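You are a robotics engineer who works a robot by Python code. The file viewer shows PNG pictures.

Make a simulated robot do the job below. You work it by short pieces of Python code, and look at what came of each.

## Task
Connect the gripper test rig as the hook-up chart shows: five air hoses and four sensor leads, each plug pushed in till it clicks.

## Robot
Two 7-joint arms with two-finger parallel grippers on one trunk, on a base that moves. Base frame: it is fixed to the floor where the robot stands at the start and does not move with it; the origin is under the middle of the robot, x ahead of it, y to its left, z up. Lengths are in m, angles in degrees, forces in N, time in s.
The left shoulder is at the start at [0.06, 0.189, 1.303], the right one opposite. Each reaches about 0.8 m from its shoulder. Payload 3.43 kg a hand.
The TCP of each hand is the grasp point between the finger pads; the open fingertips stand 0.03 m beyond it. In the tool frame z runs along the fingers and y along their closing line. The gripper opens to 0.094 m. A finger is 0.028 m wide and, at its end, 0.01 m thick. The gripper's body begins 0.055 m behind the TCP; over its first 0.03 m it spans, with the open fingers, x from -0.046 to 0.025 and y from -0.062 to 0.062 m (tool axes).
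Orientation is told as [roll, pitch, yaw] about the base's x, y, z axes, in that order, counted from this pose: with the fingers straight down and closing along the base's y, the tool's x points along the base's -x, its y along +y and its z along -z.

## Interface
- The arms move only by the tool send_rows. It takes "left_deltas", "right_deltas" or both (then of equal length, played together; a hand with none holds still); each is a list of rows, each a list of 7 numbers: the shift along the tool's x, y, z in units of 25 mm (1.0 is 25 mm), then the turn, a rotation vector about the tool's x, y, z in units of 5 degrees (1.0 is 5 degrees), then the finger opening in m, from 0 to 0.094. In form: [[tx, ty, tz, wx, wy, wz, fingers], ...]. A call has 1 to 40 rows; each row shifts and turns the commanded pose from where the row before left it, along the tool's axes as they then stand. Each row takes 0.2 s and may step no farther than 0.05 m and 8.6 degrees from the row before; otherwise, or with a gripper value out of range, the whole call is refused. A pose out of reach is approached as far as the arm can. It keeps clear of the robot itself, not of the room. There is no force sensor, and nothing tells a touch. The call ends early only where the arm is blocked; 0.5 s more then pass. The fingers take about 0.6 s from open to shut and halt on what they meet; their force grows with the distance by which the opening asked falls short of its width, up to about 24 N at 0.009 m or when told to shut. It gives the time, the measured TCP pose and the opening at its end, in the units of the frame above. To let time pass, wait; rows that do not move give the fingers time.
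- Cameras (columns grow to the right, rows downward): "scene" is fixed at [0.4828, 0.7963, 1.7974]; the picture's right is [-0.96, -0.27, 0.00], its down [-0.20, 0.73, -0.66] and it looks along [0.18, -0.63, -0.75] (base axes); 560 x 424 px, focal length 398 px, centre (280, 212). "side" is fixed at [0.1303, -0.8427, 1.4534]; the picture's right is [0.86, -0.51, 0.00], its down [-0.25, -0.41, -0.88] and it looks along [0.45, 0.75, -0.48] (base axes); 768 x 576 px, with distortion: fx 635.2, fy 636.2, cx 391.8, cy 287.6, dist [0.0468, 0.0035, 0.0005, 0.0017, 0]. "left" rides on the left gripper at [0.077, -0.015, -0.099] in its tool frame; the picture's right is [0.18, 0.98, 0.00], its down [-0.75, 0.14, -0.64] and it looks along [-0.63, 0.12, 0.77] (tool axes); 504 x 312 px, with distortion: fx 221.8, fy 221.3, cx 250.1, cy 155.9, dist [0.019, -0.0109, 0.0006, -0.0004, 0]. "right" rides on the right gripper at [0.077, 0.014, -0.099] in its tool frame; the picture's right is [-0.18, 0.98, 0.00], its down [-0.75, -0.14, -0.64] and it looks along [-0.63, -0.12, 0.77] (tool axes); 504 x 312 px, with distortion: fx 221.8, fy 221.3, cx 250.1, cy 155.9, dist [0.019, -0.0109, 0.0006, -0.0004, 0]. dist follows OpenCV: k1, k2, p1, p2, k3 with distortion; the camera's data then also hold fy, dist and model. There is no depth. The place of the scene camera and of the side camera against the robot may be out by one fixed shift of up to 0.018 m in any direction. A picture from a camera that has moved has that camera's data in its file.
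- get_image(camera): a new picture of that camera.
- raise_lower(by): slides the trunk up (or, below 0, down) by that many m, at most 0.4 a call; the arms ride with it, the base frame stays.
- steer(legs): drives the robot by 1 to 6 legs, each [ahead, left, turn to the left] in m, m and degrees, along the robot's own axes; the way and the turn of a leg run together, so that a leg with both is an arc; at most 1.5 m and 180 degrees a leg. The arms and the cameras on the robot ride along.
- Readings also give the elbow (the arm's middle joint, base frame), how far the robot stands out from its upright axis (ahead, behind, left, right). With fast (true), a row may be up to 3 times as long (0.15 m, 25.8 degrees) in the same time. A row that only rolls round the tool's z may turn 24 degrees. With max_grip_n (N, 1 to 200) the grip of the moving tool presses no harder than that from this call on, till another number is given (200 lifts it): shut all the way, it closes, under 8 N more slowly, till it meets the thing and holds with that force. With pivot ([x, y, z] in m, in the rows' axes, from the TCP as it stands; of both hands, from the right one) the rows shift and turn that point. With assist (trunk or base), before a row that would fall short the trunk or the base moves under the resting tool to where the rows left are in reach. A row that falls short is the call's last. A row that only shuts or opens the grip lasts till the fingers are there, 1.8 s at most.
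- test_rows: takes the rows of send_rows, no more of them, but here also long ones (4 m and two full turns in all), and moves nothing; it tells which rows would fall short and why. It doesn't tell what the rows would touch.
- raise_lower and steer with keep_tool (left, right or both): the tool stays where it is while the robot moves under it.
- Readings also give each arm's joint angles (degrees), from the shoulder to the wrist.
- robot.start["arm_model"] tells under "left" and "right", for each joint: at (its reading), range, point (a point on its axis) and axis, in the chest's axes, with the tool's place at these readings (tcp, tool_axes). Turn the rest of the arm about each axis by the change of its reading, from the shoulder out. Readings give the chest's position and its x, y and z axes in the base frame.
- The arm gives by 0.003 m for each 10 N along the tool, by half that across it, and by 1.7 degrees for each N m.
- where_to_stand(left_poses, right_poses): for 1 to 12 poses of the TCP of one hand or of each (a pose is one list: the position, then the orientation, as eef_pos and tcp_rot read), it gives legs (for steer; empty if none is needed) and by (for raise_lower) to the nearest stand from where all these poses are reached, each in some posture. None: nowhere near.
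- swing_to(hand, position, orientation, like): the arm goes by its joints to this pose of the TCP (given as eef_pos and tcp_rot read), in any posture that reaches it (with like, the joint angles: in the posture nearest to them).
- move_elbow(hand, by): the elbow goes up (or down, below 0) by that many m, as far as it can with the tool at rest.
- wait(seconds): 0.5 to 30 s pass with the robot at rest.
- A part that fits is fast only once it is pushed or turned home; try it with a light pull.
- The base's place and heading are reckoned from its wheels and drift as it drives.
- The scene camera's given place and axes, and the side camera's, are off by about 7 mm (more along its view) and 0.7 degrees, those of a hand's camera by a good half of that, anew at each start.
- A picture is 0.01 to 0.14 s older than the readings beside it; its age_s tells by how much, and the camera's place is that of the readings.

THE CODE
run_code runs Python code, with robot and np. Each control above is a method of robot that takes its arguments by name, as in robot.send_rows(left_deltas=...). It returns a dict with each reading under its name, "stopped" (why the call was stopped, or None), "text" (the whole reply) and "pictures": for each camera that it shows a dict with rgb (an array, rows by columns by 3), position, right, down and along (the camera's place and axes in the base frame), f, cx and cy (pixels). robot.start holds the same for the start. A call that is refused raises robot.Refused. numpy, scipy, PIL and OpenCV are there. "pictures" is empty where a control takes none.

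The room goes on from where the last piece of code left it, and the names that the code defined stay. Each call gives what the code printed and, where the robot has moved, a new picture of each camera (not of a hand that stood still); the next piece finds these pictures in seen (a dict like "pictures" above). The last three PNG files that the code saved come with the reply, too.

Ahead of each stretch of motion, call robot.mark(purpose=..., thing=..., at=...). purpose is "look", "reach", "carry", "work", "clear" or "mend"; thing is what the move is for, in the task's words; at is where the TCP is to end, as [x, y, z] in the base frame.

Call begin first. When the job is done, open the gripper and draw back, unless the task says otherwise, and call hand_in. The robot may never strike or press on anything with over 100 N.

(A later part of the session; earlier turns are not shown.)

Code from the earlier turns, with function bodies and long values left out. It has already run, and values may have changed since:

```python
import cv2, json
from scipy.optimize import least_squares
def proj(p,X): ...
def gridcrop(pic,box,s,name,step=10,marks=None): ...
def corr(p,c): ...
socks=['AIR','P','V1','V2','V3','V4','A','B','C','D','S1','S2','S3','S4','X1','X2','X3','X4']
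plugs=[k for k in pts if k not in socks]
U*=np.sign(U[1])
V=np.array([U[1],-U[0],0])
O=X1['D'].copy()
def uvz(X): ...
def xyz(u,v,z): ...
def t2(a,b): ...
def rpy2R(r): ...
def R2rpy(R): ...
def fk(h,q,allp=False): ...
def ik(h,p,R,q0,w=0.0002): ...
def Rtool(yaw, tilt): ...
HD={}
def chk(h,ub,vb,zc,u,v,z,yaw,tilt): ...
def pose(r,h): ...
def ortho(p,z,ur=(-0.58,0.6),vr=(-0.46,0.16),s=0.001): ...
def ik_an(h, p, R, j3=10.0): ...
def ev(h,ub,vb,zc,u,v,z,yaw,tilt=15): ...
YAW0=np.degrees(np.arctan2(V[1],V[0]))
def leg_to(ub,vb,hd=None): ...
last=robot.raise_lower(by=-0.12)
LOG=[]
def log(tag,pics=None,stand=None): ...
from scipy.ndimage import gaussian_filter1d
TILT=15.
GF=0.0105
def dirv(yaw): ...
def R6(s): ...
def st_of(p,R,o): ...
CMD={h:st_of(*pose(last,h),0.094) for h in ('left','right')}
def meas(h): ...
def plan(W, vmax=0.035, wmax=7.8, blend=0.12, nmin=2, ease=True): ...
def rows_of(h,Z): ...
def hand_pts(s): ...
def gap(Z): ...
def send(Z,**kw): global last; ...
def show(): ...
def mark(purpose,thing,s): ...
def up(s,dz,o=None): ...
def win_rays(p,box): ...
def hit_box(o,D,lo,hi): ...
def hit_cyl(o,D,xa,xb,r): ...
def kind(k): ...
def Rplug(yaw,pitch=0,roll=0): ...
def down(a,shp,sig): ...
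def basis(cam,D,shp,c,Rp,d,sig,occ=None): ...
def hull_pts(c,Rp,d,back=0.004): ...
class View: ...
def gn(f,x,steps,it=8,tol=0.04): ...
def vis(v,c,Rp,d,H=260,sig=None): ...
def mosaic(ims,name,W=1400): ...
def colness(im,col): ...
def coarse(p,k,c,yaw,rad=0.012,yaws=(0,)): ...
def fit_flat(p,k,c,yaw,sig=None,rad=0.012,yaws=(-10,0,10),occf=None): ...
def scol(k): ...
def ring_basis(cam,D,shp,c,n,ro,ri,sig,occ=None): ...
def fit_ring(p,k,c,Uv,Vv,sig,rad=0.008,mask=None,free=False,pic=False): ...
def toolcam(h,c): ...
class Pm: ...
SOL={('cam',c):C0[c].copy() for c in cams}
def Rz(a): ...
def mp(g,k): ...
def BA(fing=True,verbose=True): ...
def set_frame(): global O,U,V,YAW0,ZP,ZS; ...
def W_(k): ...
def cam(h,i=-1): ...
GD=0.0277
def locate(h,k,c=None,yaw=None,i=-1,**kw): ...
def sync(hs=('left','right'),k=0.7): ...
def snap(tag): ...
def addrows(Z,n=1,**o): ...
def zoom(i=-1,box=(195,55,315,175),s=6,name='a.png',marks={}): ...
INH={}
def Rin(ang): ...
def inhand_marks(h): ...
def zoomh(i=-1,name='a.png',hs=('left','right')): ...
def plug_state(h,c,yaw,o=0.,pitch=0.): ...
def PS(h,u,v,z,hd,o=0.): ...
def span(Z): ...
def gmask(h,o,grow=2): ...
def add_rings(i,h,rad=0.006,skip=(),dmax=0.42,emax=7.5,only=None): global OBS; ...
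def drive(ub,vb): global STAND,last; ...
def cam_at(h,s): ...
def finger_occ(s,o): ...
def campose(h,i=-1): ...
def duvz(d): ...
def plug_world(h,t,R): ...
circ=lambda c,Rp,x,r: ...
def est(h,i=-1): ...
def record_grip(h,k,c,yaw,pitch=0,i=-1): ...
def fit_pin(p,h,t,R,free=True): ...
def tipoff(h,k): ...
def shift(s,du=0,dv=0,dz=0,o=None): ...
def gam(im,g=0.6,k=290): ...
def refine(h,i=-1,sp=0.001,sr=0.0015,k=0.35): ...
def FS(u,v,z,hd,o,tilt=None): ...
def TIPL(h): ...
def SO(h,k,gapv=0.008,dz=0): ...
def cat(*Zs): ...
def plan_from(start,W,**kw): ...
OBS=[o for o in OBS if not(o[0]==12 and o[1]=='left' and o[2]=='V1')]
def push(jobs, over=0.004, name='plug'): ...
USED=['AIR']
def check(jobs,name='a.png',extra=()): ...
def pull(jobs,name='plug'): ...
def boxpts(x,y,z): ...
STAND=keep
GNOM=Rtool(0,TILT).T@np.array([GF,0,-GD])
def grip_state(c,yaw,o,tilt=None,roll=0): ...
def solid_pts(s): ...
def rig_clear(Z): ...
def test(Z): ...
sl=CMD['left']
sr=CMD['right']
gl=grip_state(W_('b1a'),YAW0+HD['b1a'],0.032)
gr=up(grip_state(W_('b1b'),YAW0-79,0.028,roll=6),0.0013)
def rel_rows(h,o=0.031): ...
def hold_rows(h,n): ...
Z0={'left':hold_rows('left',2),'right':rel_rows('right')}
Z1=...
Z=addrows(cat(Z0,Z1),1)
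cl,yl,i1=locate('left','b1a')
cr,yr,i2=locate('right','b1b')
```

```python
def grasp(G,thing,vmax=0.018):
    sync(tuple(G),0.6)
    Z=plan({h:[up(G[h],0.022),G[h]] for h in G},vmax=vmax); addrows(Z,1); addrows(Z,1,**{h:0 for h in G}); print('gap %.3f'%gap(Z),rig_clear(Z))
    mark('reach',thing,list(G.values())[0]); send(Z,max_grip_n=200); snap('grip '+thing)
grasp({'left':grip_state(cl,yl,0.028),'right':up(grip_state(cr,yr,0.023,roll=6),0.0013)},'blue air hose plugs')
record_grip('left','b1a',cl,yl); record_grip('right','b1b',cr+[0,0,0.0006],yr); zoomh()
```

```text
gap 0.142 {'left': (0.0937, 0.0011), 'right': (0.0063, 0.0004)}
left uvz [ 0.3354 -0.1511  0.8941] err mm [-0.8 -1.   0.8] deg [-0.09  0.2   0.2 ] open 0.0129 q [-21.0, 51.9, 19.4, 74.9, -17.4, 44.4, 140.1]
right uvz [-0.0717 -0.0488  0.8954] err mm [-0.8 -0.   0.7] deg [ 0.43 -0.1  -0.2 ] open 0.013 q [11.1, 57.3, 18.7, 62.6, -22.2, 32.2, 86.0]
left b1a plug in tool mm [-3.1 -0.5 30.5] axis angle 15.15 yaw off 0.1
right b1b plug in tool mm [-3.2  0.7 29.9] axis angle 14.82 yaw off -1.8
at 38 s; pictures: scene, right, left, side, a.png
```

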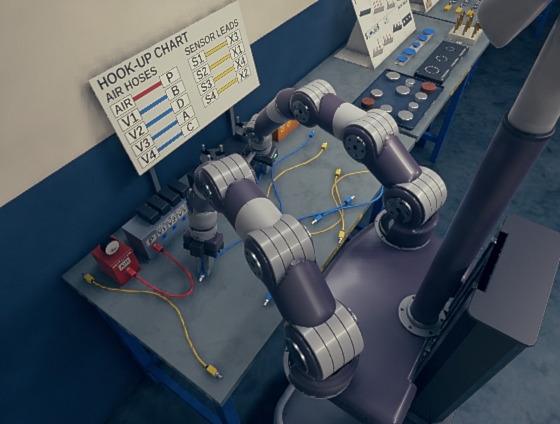

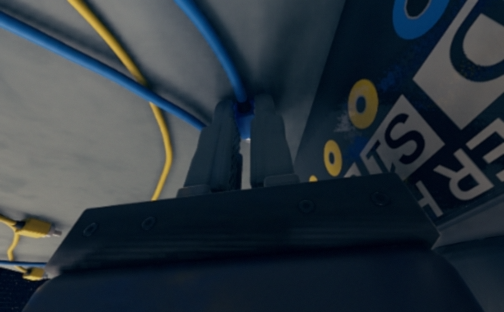

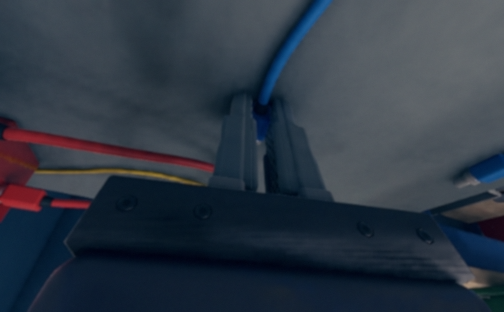

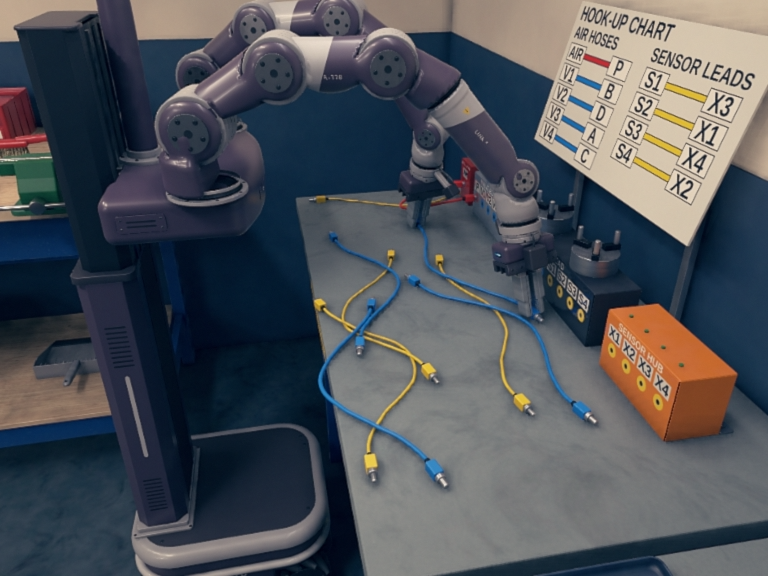

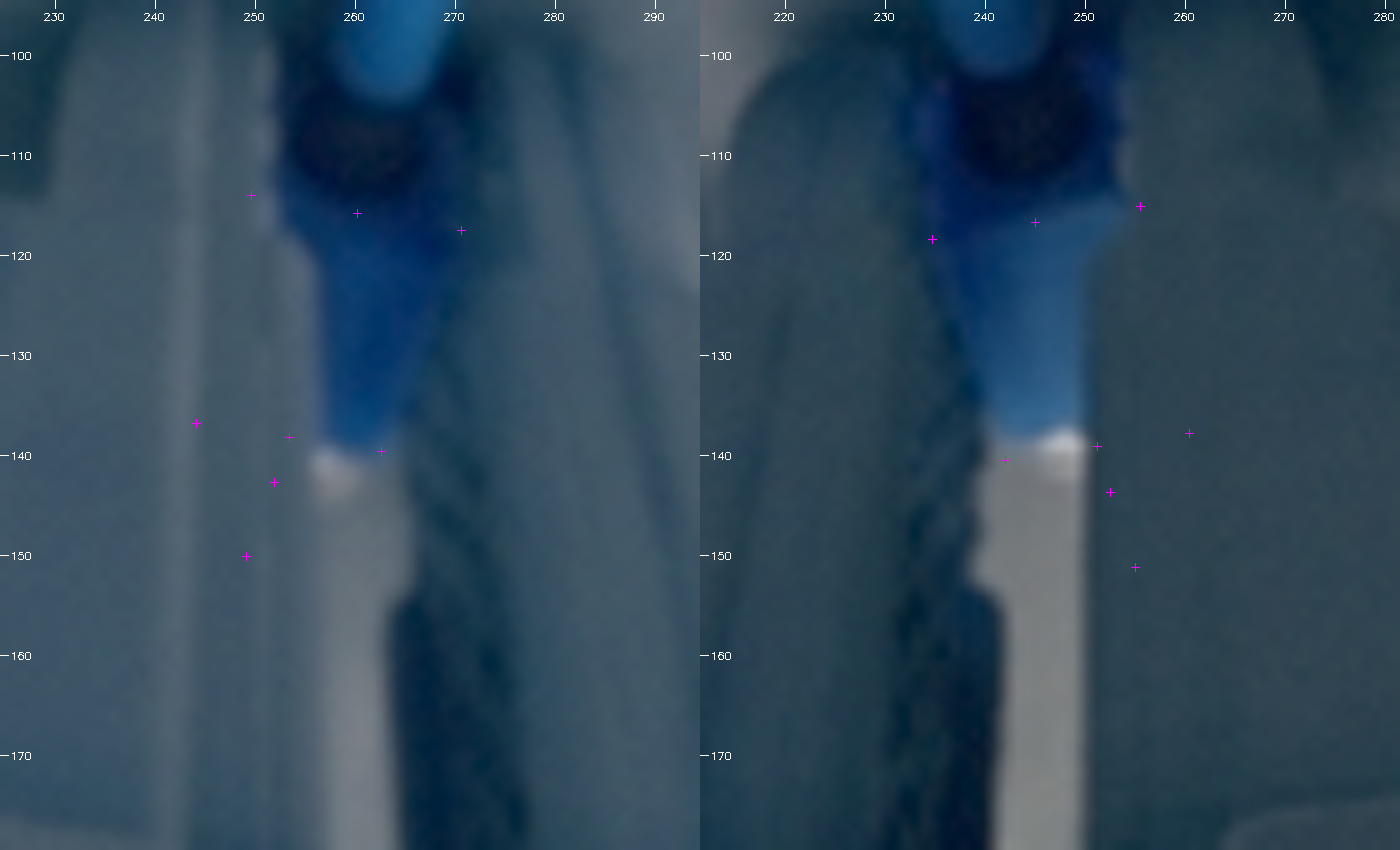

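```python
def edges(h,k,i=-1):
    im=LOG[i]['pics'][h]['rgb'].astype(float); c0=260 if h=='left' else 245
    def sub(pr,a,b,sg):
        g=sg*np.gradient(gaussian_filter1d(pr,0.6)); j=a+int(g[a:b].argmax()); return j+0.5*(g[j-1]-g[j+1])/(g[j-1]-2*g[j]+g[j+1])
    col=im[:,c0-1:c0+2]; ch={'r':0,'b':2,'y':0}[k[0]]; oth={'r':1,'b':0,'y':2}[k[0]]
    sat=((col[...,ch]-col[...,oth])/(col[...,ch]+col[...,oth]+10)).mean(1)
    cb=im[:,c0+1:c0+4] if h=='left' else im[:,c0-4:c0-1]
    return round(sub(cb[...,ch].mean(1),95,111,-1),2),round(sub(col[...,ch].mean(1),112,124,1),2),round(sub(sat,131,148,-1),2)
def pred_edges(h):
    m=inhand_marks(h); c0=260 if h=='left' else 245
    f=lambda a,b:a[1]+(c0-a[0])*(b[1]-a[1])/(b[0]-a[0]); return round(f(m[0],m[2]),2),round(f(m[3],m[5]),2)
for i,kk in((3,'r'),(4,'r'),(-1,'b')): print(i,edges('left',kk,i),edges('right',kk,i))
print(pred_edges('left'),pred_edges('right'))
keep={h:dict(INH[h]) for h in INH}
INH['left'].update(g=np.array([-.0038,0,.0304])+Rin(15.26)@[.0005,0,.0005],ang=15.26); INH['right'].update(g=np.array([-.003,0,.03])+Rin(15.)@[-.0004,0,-.0004],ang=15.)
print('red refs',pred_edges('left'),pred_edges('right')); INH.update(keep)
```

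```text
3 (np.float64(104.65), np.float64(118.17), np.float64(140.28)) (np.float64(101.93), np.float64(115.8), np.float64(139.0))
4 (np.float64(104.75), np.float64(115.35), np.float64(139.71)) (np.float64(102.02), np.float64(113.0), np.float64(138.27))
-1 (np.float64(104.19), np.float64(115.26), np.float64(139.56)) (np.float64(101.87), np.float64(115.91), np.float64(138.02))
(np.float64(115.76), np.float64(139.2)) (np.float64(116.79), np.float64(140.08))
red refs (np.float64(118.09), np.float64(141.12)) (np.float64(115.64), np.float64(139.01))
at 38 s; pictures: none, as the robot has not moved
```

```python
REF={'left':(104.65,140.28,141.12),'right':(101.93,139.0,139.01)}
def adjust(h,i=-1,wr=0.35):
    e=edges(h,INH[h]['k'],i); a,b,pp=REF[h]; sh=wr*(e[0]-a)+(1-wr)*(e[2]-b); d=Rin(INH[h]['ang'])@np.array([.0005,0,.0005])
    p0=pred_edges(h)[1]; INH[h]['g']=INH[h]['g']+d; p1=pred_edges(h)[1]; n=(pp+sh-p0)/(p1-p0); INH[h]['g']=INH[h]['g']+(n-1)*d
    print(h,'edges',[float(x) for x in e],'rear/front shift %.2f %.2f'%(e[0]-a,e[2]-b),'adjust mm %.2f'%(n*.5),(INH[h]['g']*1000).round(1)); INH[h]['e']=e
adjust('left'); adjust('right')
sl=CMD['left']; sr=CMD['right']
Wp={'left':[shift(sl,-0.006,0,0.03),PS('left',0.322,-0.115,0.94,55),PS('left',0.333,-0.055,0.922,4),SO('left','V1')],
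    'right':[shift(sr,0.006,-0.01,0.03),PS('right',0.0,-0.085,0.94,-42),PS('right',0.074,-0.055,0.918,-3),SO('right','B')]}
Z=addrows(plan(Wp),1); test(Z); print(span(Z))
```

```text
left edges [104.19, 115.26, 139.56] rear/front shift -0.46 -0.72 adjust mm 0.63 [-3.9  0.  30.1]
right edges [101.87, 115.91, 138.02] rear/front shift -0.06 -0.98 adjust mm -0.84 [-2.1  0.  30.5]
rows 18 gap 0.062 rig/table {'left': (0.027, 0.0149), 'right': (0.0187, 0.0146)} every row is in reach
[0.435 0.42  0.405 0.392 0.379 0.366 0.354 0.343 0.336 0.332 0.328 0.325 0.322 0.319 0.316 0.315 0.315 0.315]
at 38 s; pictures: scene, side
```

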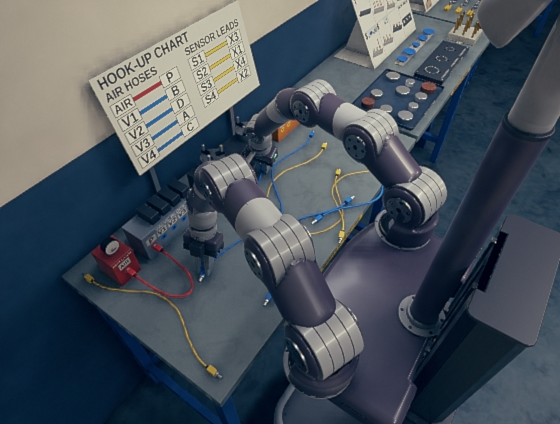

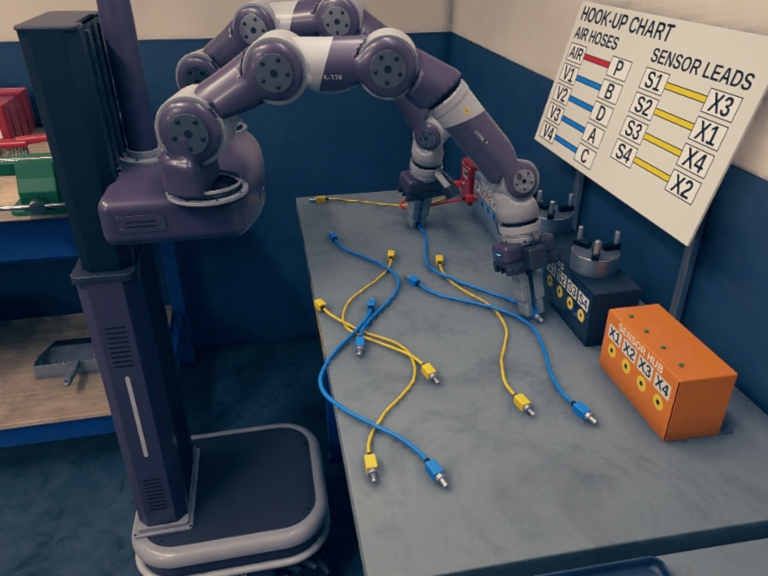

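```python
def vis_socks(h,i=-1):
    oh='left' if h=='right' else 'right'; p=cam(h,i); f=finger_occ(st_of(*campose(oh,i),0),LOG[i]['r'][oh+'_opening']); a=np.linspace(0,2*np.pi,12); out=[]
    for k in socks:
        q=W_(k)+0.014*(np.outer(np.cos(a),U)+np.outer(np.sin(a),[0,0,1]))
        if (f(p['position'],(q-p['position']).astype(np.float32))>1).all(): out.append(k)
    return out
def prune(h,i=-1,thr=0.3):
    global OBS
    i=i%len(LOG)
    while True:
        os_=[o for o in OBS if o[0]==i and o[1]==h]
        if len(os_)<3: return
        p=refine(h,i)[0]; e=[np.linalg.norm(proj(p,W_(o[2]))[0]-o[3])*0.2/o[4] for o in os_]
        if max(e)<thr: print('  resid px',np.round(e,2)); return
        b=os_[int(np.argmax(e))]; print('  drop',b[2],round(max(e),2)); OBS=[o for o in OBS if o is not b]
def check(jobs,name='a.png',extra=()):
    out={}; ims=[]
    for h,k in jobs.items():
        add_rings(-1,h,skip=USED+list(jobs.values())+list(extra),emax=10.5,only=vis_socks(h)); prune(h); out[h]=tipoff(h,k)
        e=edges(h,INH[h]['k']); print('  slip px',np.round(np.array(e)-INH[h]['e'],2)[[0,2]])
        bx=(235,90,285,165) if h=='left' else (220,90,270,165)
        ims+=[gridcrop(gam(LOG[i]['pics'][h]['rgb']),bx,7,None,10,inhand_marks(h)) for i in(-2,-1)]
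    mosaic(ims,name); return out
mark('carry','blue air hose to V1 and B',Wp['left'][-1]); send(Z); snap('standoff V1 B')
J={'left':'V1','right':'B'}; oo=check(J)
```

```text
left uvz [ 0.3346 -0.0495  0.9349] err mm [-0.3 -1.1  2.5] deg [ 0.16 -0.05 -0.3 ] open 0.0129 q [-13.9, 51.3, 13.1, 76.2, -8.1, 24.8, 20.9]
right uvz [ 0.0816 -0.0467  0.9314] err mm [ 1.7 -0.1 -2. ] deg [-0.04  0.08 -0.1 ] open 0.013 q [-1.0, 47.7, 17.8, 76.7, -0.7, 22.8, 1.5]
17 left V2(-0.1,-0.1|6.0) V3(-0.2,-0.1|6.2) V4(-0.2,-0.1|6.2)
  resid px [0.02 0.03 0.02]
left tip-V1 [-0.3 -9.7  0.7] axis [ 0.02 -0.07] vs cmd [-0.1 -1.7  0.8]
  slip px [-0.02  0.06]
17 right V4(-0.1,-0.6|6.8) D(1.0,-0.2|6.4) S1(1.2,-0.1|7.4) S2(1.3,-0.0|7.7) S3(1.5,-0.0|7.9)
  resid px [0.03 0.05 0.04 0.02 0.05]
right tip-B [ 0.9 -9.  -0.7] axis [-0.05  0.09] vs cmd [ 0.9 -1.  -0.8]
  slip px [-0.15 -0.14]
at 43 s; pictures: scene, right, left, side, a.png
```

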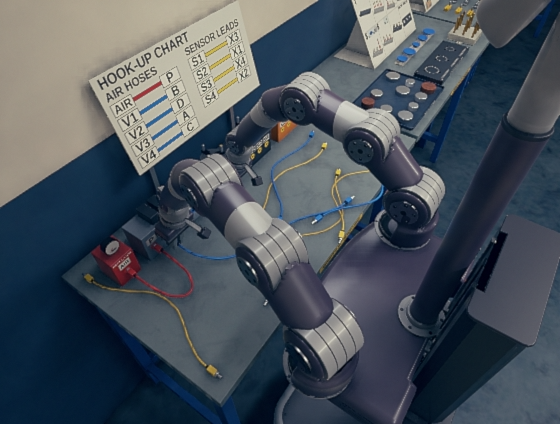

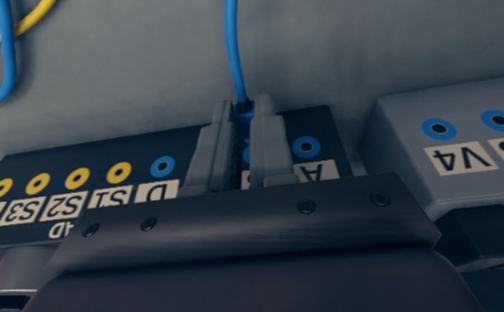

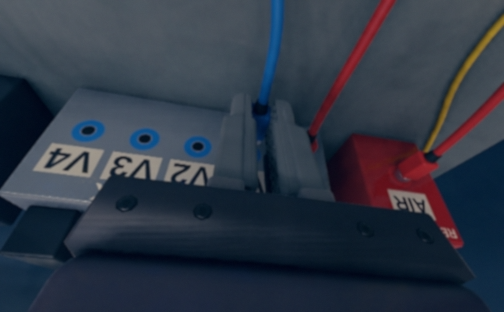

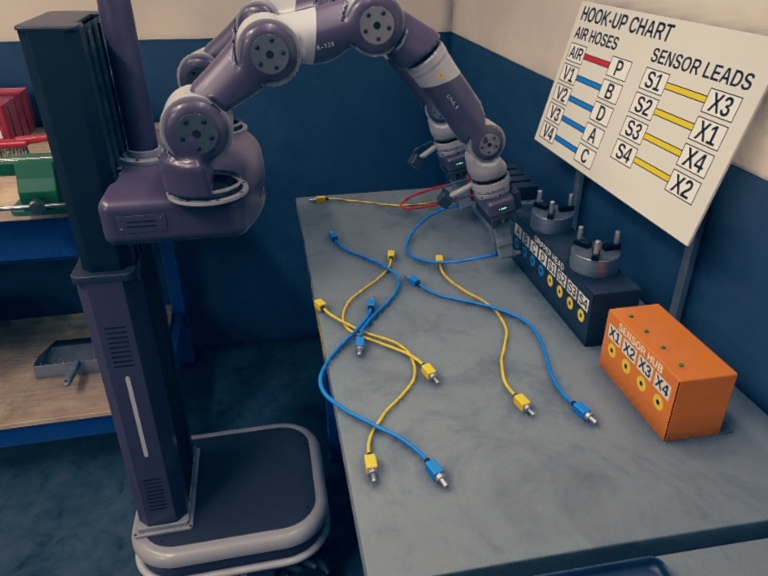

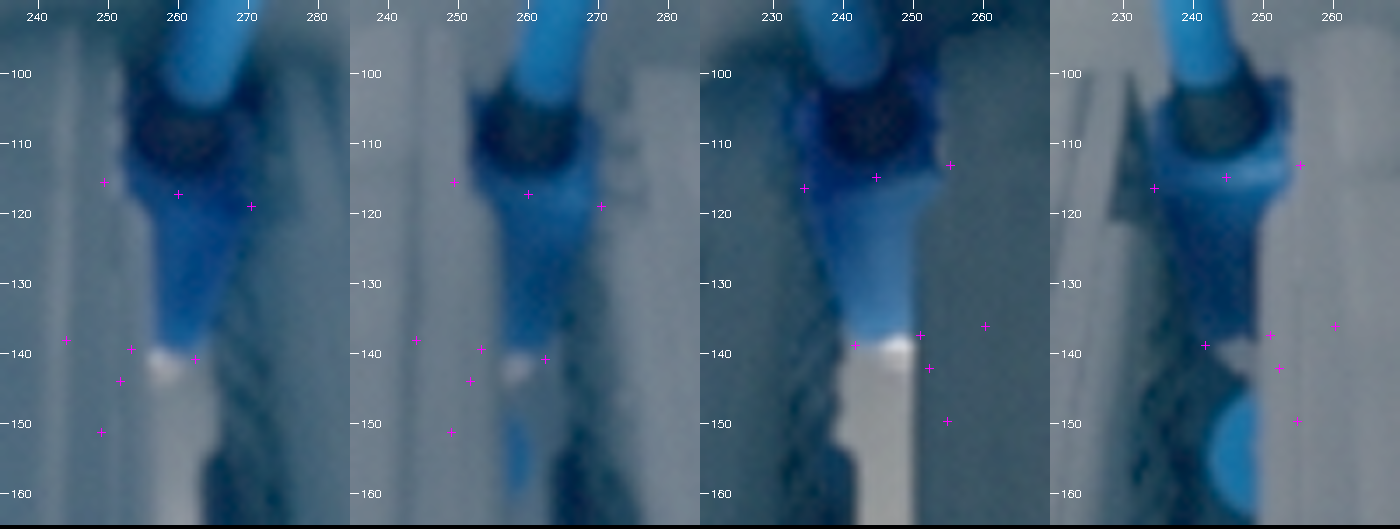

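```python
push({h:(J[h],oo[h]) for h in J},over=0.005,name='blue air hose plugs'); oo=check(J)
```

```text
left uvz [ 0.3345 -0.0276  0.9319] err mm [-0.7 -1.2  0.2] deg [-0.34 -0.45  0.3 ] open 0.0129 q [-13.5, 56.1, 10.4, 69.6, -7.5, 29.5, 19.3]
right uvz [ 0.0796 -0.0263  0.933 ] err mm [ 0.6 -0.9 -1.1] deg [ 0.16 -0.42 -0.1 ] open 0.0129 q [-0.8, 52.1, 15.0, 70.7, -0.5, 27.6, 1.1]
18 left V2(1.3,0.7|5.6) V3(1.5,0.7|6.3) V4(1.7,0.8|6.5)
  resid px [0.01 0.02 0.01]
left tip-V1 [-0.1 11.4 -0.7] axis [-0.14 -0.38] vs cmd [-0.4 -2.4  0.3]
  slip px [0.   0.24]
18 right V4(1.3,-0.6|7.5) A(1.2,-0.4|5.9) D(0.4,-0.1|7.6) S1(0.2,-0.0|8.9) S2(0.0,0.0|8.6) S3(-0.2,0.1|8.7)
  resid px [0.05 0.19 0.06 0.08 0.03 0.04]
right tip-B [ 0.3 11.3  0.2] axis [ 0.02 -0.42] vs cmd [ 1.2 -1.8 -0.3]
  slip px [0.14 0.04]
at 45 s; pictures: scene, right, left, side, a.png
```

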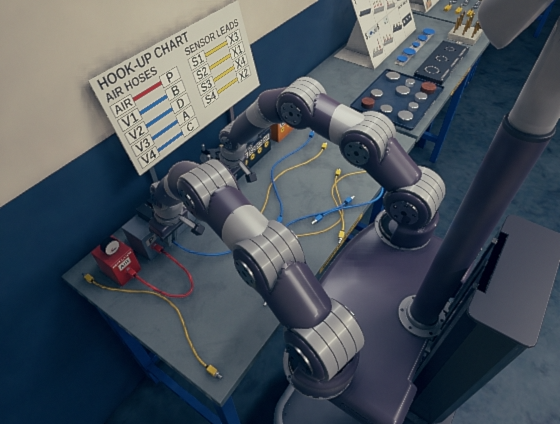

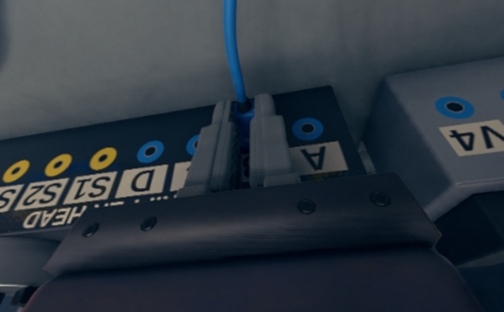

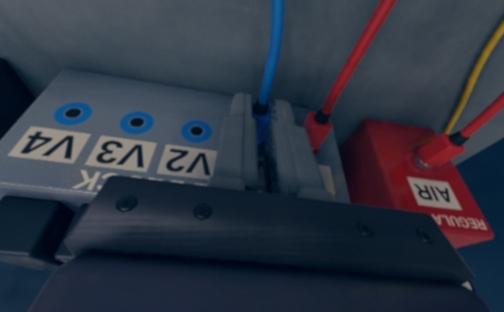

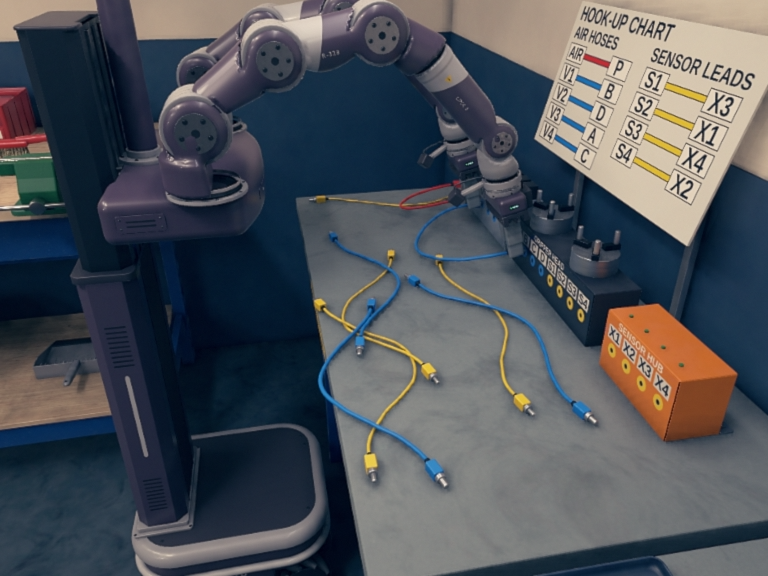

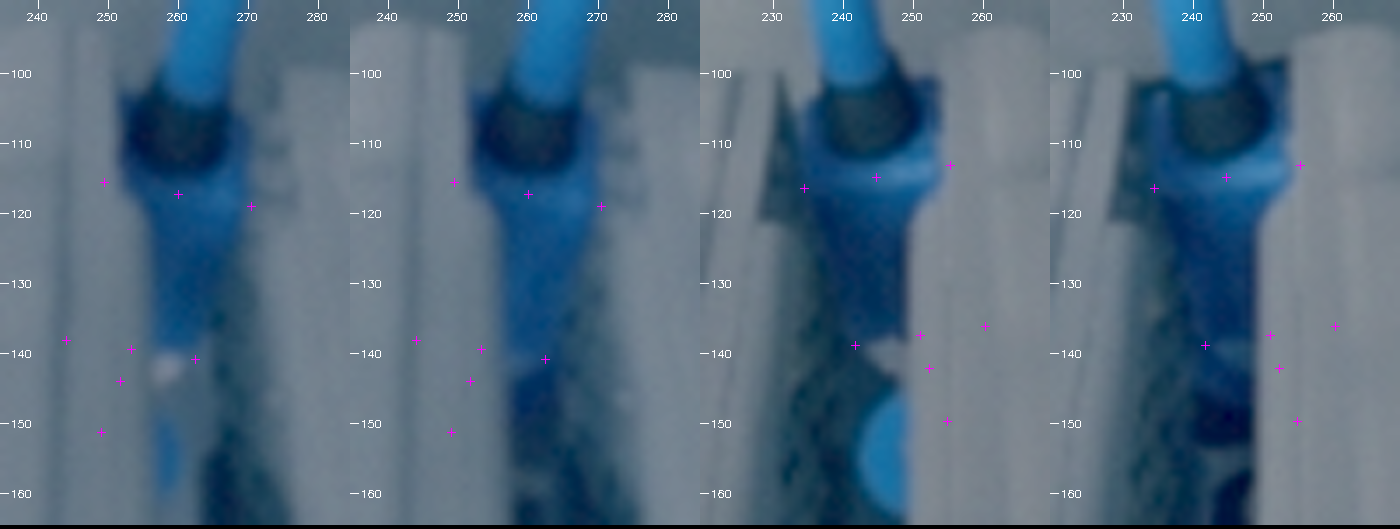

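```python
pull(J,'blue air hose plugs'); oo=check(J)
```

```text
left uvz [ 0.3332 -0.0324  0.9345] err mm [-2.   0.   2.8] deg [ 0.16  0.15 -0.1 ] open 0.014 q [-13.6, 54.1, 11.6, 72.1, -7.9, 27.3, 20.3]
right uvz [ 0.079  -0.0281  0.9342] err mm [-0.   3.3  0.1] deg [ 0.16  0.58 -0.1 ] open 0.0139 q [-0.8, 50.2, 16.2, 73.0, -0.7, 25.1, 1.3]
19 left V2(0.8,-0.3|6.0) V3(0.7,-0.3|6.8) V4(0.7,-0.4|7.2)
  resid px [0.03 0.05 0.04]
left tip-V1 [-0.1  7.4  0.5] axis [0.05 0.24] vs cmd [-0.4 -0.7  1.1]
  slip px [4.21 1.87]
19 right V4(0.2,-0.8|7.2) A(0.6,-0.8|5.8) D(0.2,-0.6|7.9) S1(0.1,-0.6|9.0) S2(-0.1,-0.6|8.7) S3(-0.3,-0.6|9.1)
  resid px [0.04 0.19 0.06 0.04 0.02 0.04]
right tip-B [-0.   8.7  1.5] axis [0.05 0.59] vs cmd [0.9 1.1 0.4]
  slip px [2.16 0.88]
at 47 s; pictures: scene, right, left, side, a.png
```

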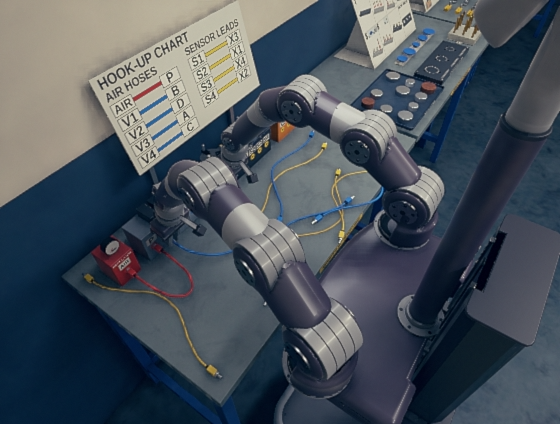

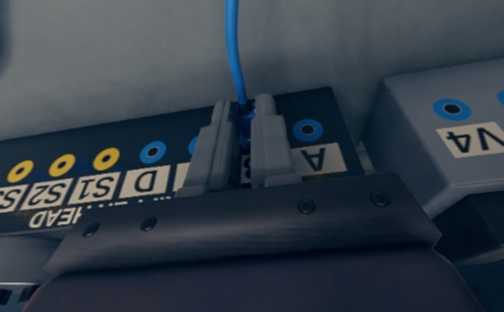

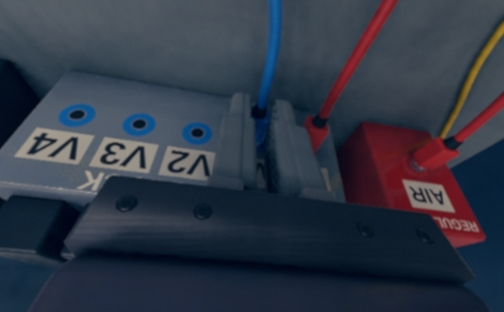

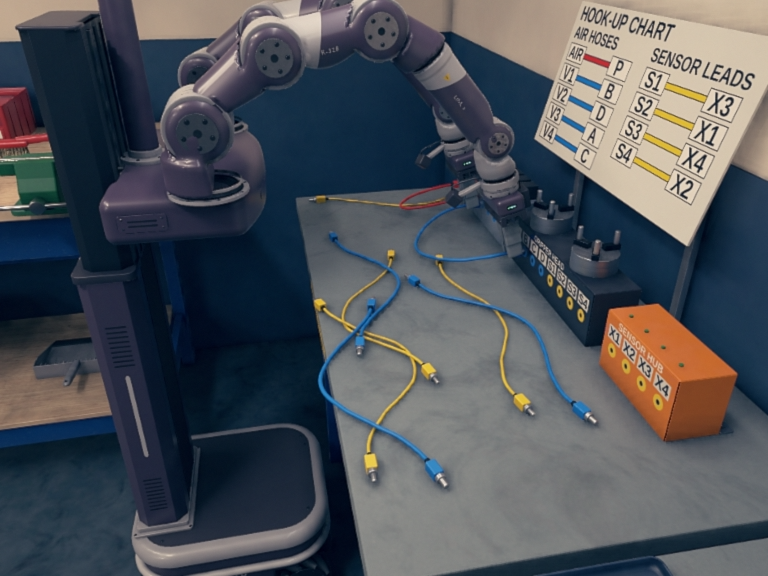

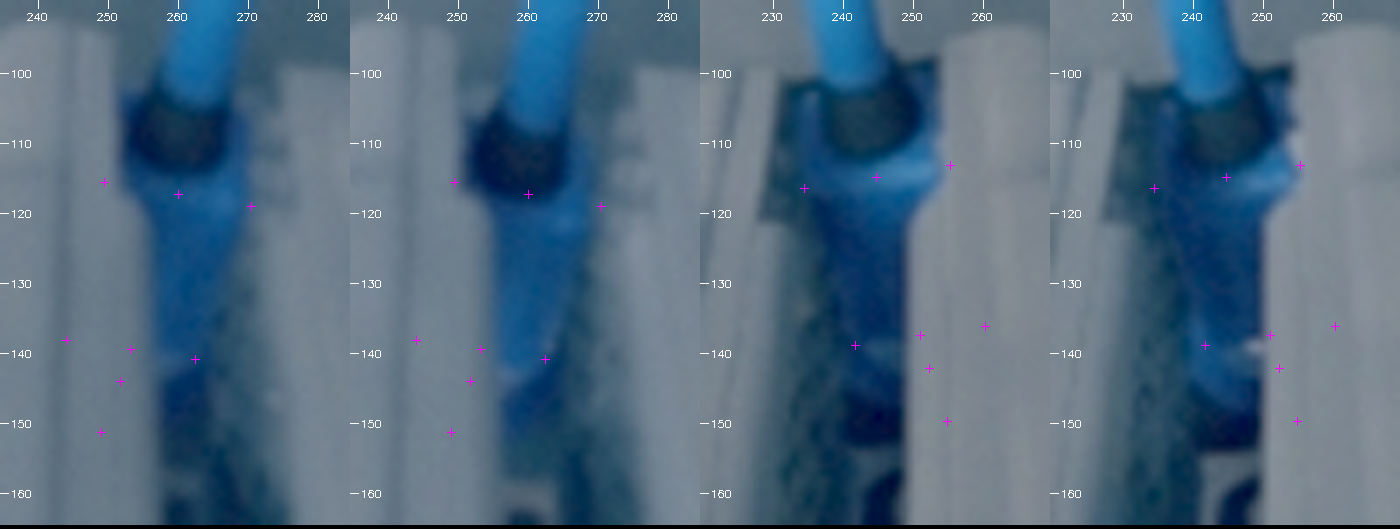

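```python
USED+=['V1','B']
du=uvz(list(last['robot x, y, heading'][:2])+[0])[0]-0.035
gl=grip_state(W_('b2a'),YAW0+HD['b2a'],0.032); gr=grip_state(W_('b2b'),YAW0+HD['b2b'],0.032)
def leave(W,vmax=0.04,rel=('left','right')):
    Z0={h:(rel_rows(h) if h in rel else hold_rows(h,2)) for h in W}
    W2={h:[shift(Z0[h][-1],0,-0.012,0.024) if h in rel else Z0[h][-1]]+list(W[h]) for h in W}
    return cat(Z0,plan_from({h:Z0[h][-1] for h in Z0},W2,vmax=vmax))
Z=leave({'left':[shift(gl,du,0,0.062)],'right':[shift(gr,du,0,0.06)]}); test(Z); print(du)
```

```text
rows 19 gap 0.084 rig/table {'left': (0.011, 0.0395), 'right': (0.0101, 0.0419)} every row is in reach
0.22713369741101366
at 47 s; pictures: scene, side
```

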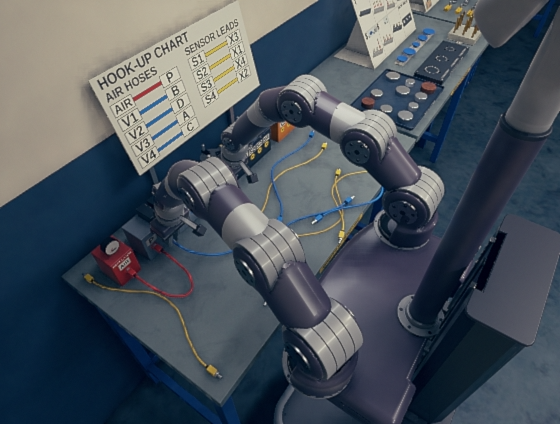

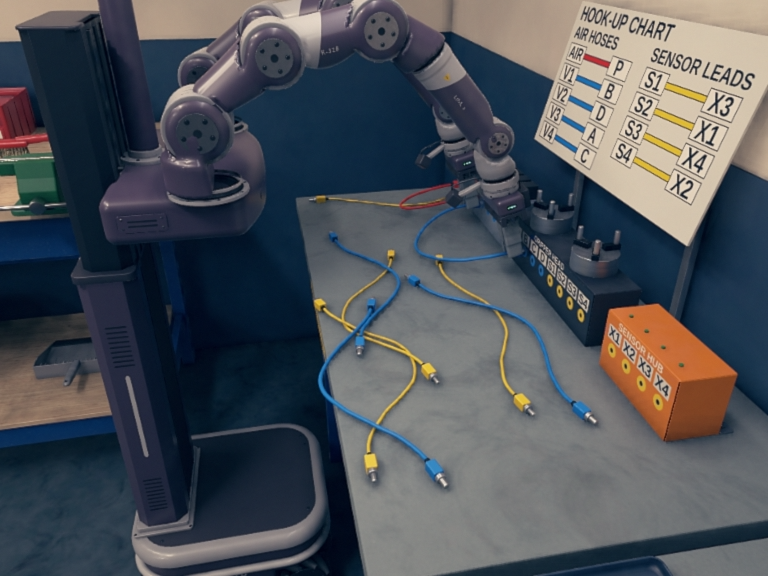

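```python
mark('reach','second blue air hose plugs',gl); send(Z,max_grip_n=200); snap('left b1')
drive(0.035,-0.632)
ims=add_rings(-1,'right',skip=USED,emax=10.5,rad=0.008)+add_rings(-1,'left',skip=USED,emax=10.5,rad=0.008)
cl,yl,i1=locate('left','b2a'); cr,yr,i2=locate('right','b2b'); mosaic([i1,i2]+ims,'a.png')
print(uvz(W_('b2a')),uvz(W_('b2b')))
```

```text
left uvz [ 0.2907 -0.216   0.9564] err mm [-1.6 -0.9  0.6] deg [-0.05  0.1   0.  ] open 0.0321 q [-29.0, 38.2, 20.7, 88.0, -12.9, 45.8, 152.7]
right uvz [-0.0993 -0.0805  0.9522] err mm [-0.8  0.3 -1.2] deg [-0.08 -0.1   0.4 ] open 0.0319 q [14.2, 46.7, 21.6, 67.3, -21.1, 38.7, 77.6]
leg [0.0011331186061332853, -0.2271348989296172, 0.0]
stopped None [ 0.0371 -0.6347  0.    ] [0.2937, 0.1522, -18.8]
21 right X2(1.2,-3.1|4.9) X3(0.8,-3.1|4.5) X4(0.2,-3.2|4.7)
21 left 
left b2a [ 0.0763 -0.2185  0.8661] head 113.9 rms 6.9
right b2b [-0.3326 -0.0793  0.8657] head -76.8 rms 7.6
[ 0.0747 -0.2193  0.8661] [-0.3358 -0.0782  0.8657]
at 54 s; pictures: scene, right, left, side, a.png
```

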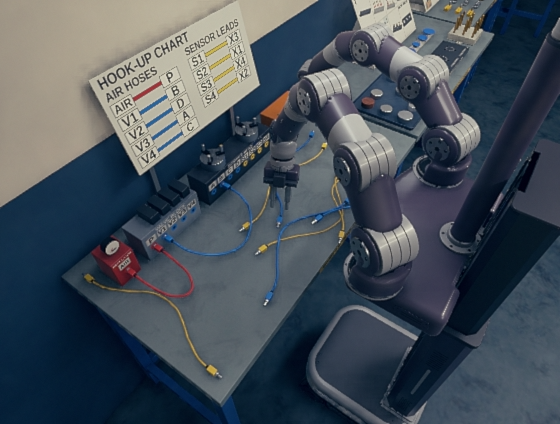

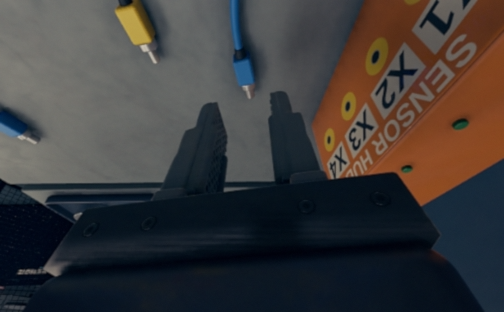

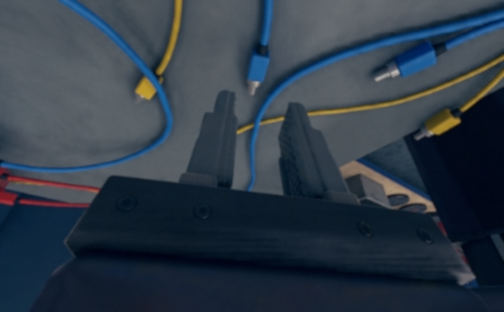

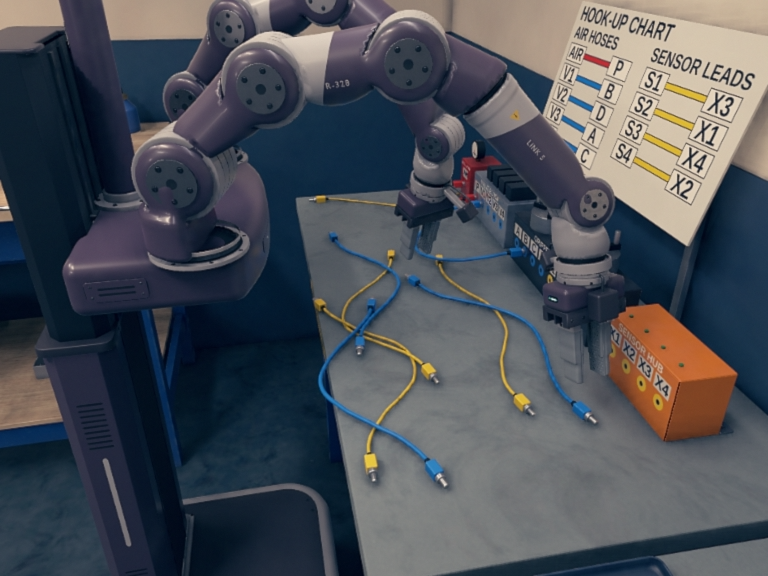

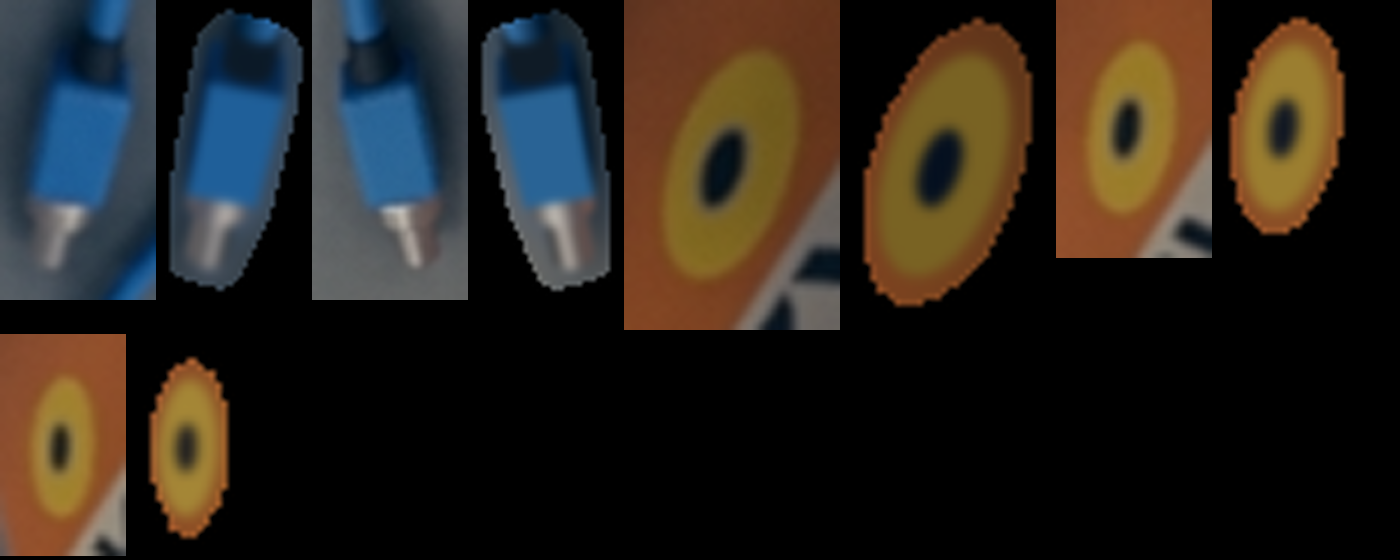

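```python
def fit_stand():
    ims_=sorted({(o[0],o[1]) for o in OBS if o[1] in('left','right') and LOG[o[0]]['stand']==STAND}); st0=SOL['stand',STAND-1]
    G={ih:[o for o in OBS if (o[0],o[1])==ih] for ih in ims_}; XM={ih:np.array([SOL['pt',o[2]]+[0,0,ZS if o[2] in socks else ZP] for o in G[ih]]) for ih in ims_}
    def f(x):
        r=[(x[:3]-st0)/[.01,.01,.008]]
        for n,ih in enumerate(ims_):
            e=x[3+6*n:9+6*n]; X=XM[ih]@Rz(x[2]).T+[x[0],x[1],0]
            q=((proj(corr(LOG[ih[0]]['pics'][ih[1]],SOL['cam',ih[1]]+e),X)-np.array([o[3] for o in G[ih]]))/np.array([o[4] for o in G[ih]])[:,None]).ravel()
            r+=[q/(1+(q/2.5)**2)**.25,e[:3]/.0007,e[3:]/.0015]
        return np.concatenate(r)
    s=least_squares(f,np.r_[SOL['stand',STAND],np.zeros(6*len(ims_))],x_scale=1e-3,max_nfev=12); d=s.x[:3]-SOL['stand',STAND]; SOL['stand',STAND]=s.x[:3]; set_frame()
    print('stand moved',(d[:2]*1000).round(1),np.degrees(d[2]).round(2),'cost %.1f/%d'%(s.cost,len(s.fun)))
def add_plug(h,k,c,i=-1): OBS.append((i%len(LOG),h,k,proj(cam(h,i),c)[0],0.5,None))
add_plug('left','b2a',cl); add_plug('right','b2b',cr); fit_stand()
def topview(h,c,g=None,z=None,R=0.07,s=0.00025,i=-1):
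    u,v,_=uvz(c); z=ZP if z is None else z; p=cam(h,i); us=np.arange(u+R,u-R,-s); vs=np.arange(v+R,v-R,-s); uu,vv=np.meshgrid(us,vs)
    m=proj(p,np.array([O[0],O[1],z])+uu.reshape(-1,1)*U+vv.reshape(-1,1)*V).astype(np.float32).reshape(*uu.shape,2); im=gam(cv2.remap(p['rgb'],m[...,0],m[...,1],cv2.INTER_CUBIC),0.8,300).copy()
    if g is not None:
        for sg in(-1,1):
            q=np.array([uvz(g[:3]+R6(g)@[x,sg*y,0.03]) for x,y in((-.014,g[6]/2),(.014,g[6]/2),(.014,g[6]/2+.011),(-.014,g[6]/2+.011))])
            cv2.polylines(im,[np.stack([(u+R-q[:,0])/s,(v+R-q[:,1])/s],1).astype(np.int32)],True,(255,0,255),1)
    return im
gl=grip_state(cl,yl,0.023); gr=grip_state(cr,yr,0.028)
mosaic([topview('left',cl,gl),topview('right',cr,gr)],'a.png')
```

```text
stand moved [0.5 1.6] -0.11 cost 3.3/25
at 54 s; pictures: a.png
```

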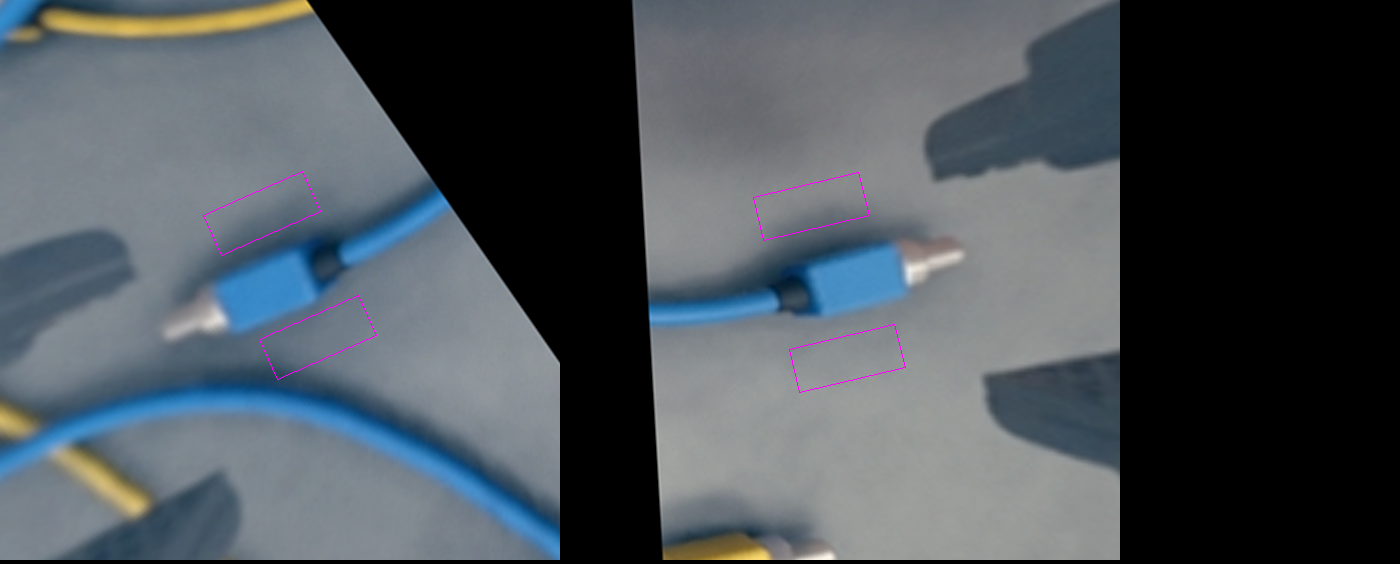

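```python
grasp({'left':gl,'right':gr},'second blue air hose plugs')
record_grip('left','b2a',cl,yl); record_grip('right','b2b',cr,yr); adjust('left'); adjust('right'); zoomh()
```

```text
gap 0.132 {'left': (0.1529, 0.0016), 'right': (0.0323, 0.0012)}
left uvz [ 0.0623 -0.2154  0.8948] err mm [-2.3 -1.1  1. ] deg [-0.13  0.3   0.1 ] open 0.0132 q [-28.9, 46.7, 23.0, 83.1, -14.2, 40.2, 154.5]
right uvz [-0.326  -0.0816  0.8936] err mm [-1.8 -0.5  0.2] deg [ 0.53 -0.1  -0.2 ] open 0.0126 q [14.1, 54.2, 23.1, 62.9, -23.6, 35.1, 81.3]
left b2a plug in tool mm [-3.9 -1.7 29.3] axis angle 15.3 yaw off 0.1
right b2b plug in tool mm [-2.3  0.7 29.4] axis angle 14.88 yaw off -0.3
left edges [104.32, 116.19, 139.52] rear/front shift -0.33 -0.76 adjust mm -0.33 [-3.5  0.  29.5]
right edges [102.91, 114.3, 139.05] rear/front shift 0.98 0.05 adjust mm -0.08 [-2.2  0.  29.4]
at 56 s; pictures: scene, right, left, side, a.png
```

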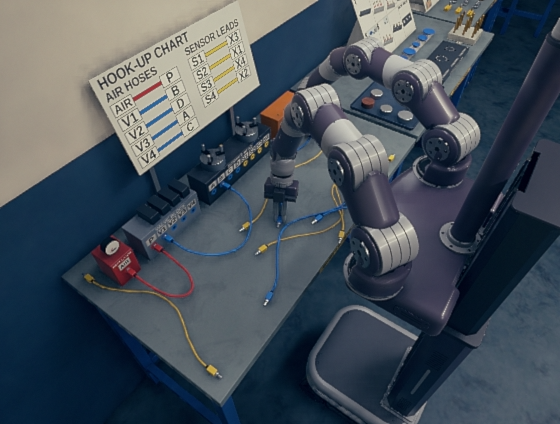

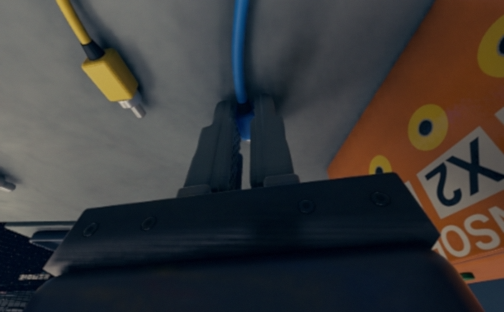

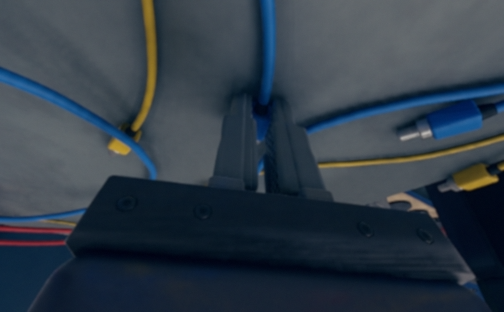

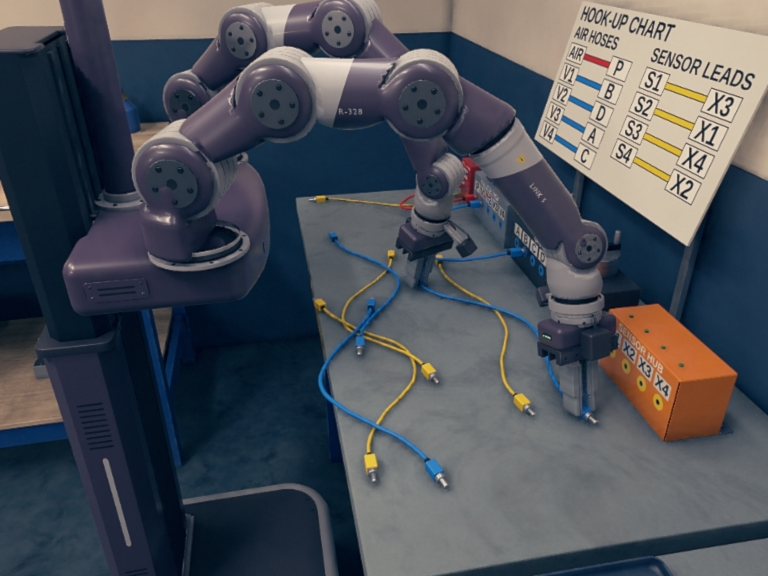

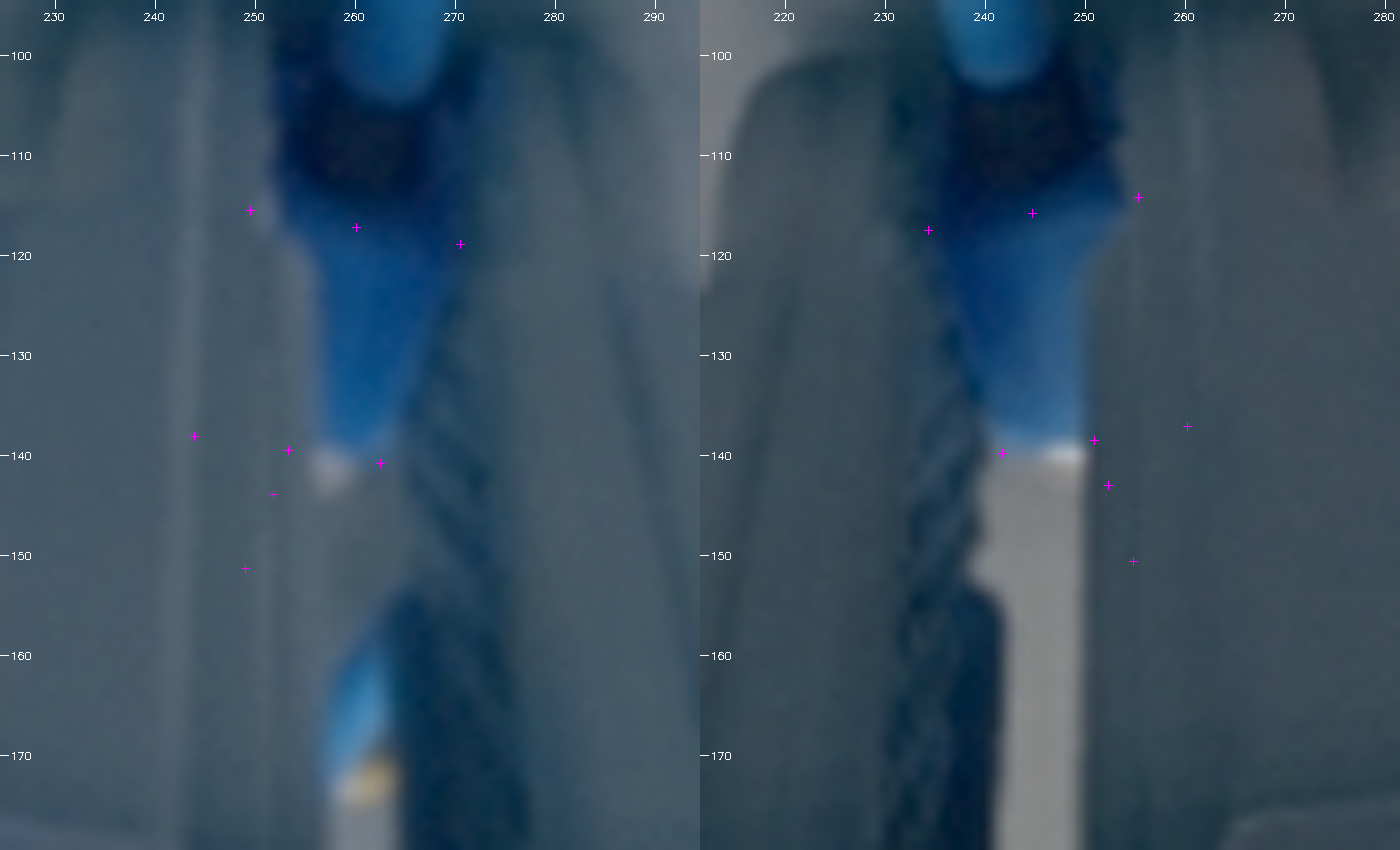

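```python
def carry_plan(J,zmid=0.965,lift=0.035):
    Wp={}
    for h,k in J.items():
        s=CMD[h]; c=uvz(s[:3]+R6(s)@INH[h]['g']); hd=s[3]-YAW0; e=uvz(W_(k))
        Wp[h]=[shift(s,0,0,lift),PS(h,0.5*(c[0]+e[0]),min(0.5*(c[1]-0.06),-0.095),zmid,hd*0.5),PS(h,e[0]+0.04*(c[0]-e[0]),-0.056,0.932,hd*0.04),SO(h,k)]
    return Wp
J={'left':'V2','right':'D'}; Wp=carry_plan(J); Z=addrows(plan(Wp),1); test(Z); print(span(Z))
```

```text
rows 19 gap 0.088 rig/table {'left': (0.0265, 0.0167), 'right': (0.0252, 0.0163)} every row is in reach
[0.432 0.427 0.417 0.407 0.399 0.391 0.383 0.377 0.371 0.367 0.365 0.362 0.36  0.359 0.357 0.356 0.355 0.355 0.355]
at 56 s; pictures: scene, side
```

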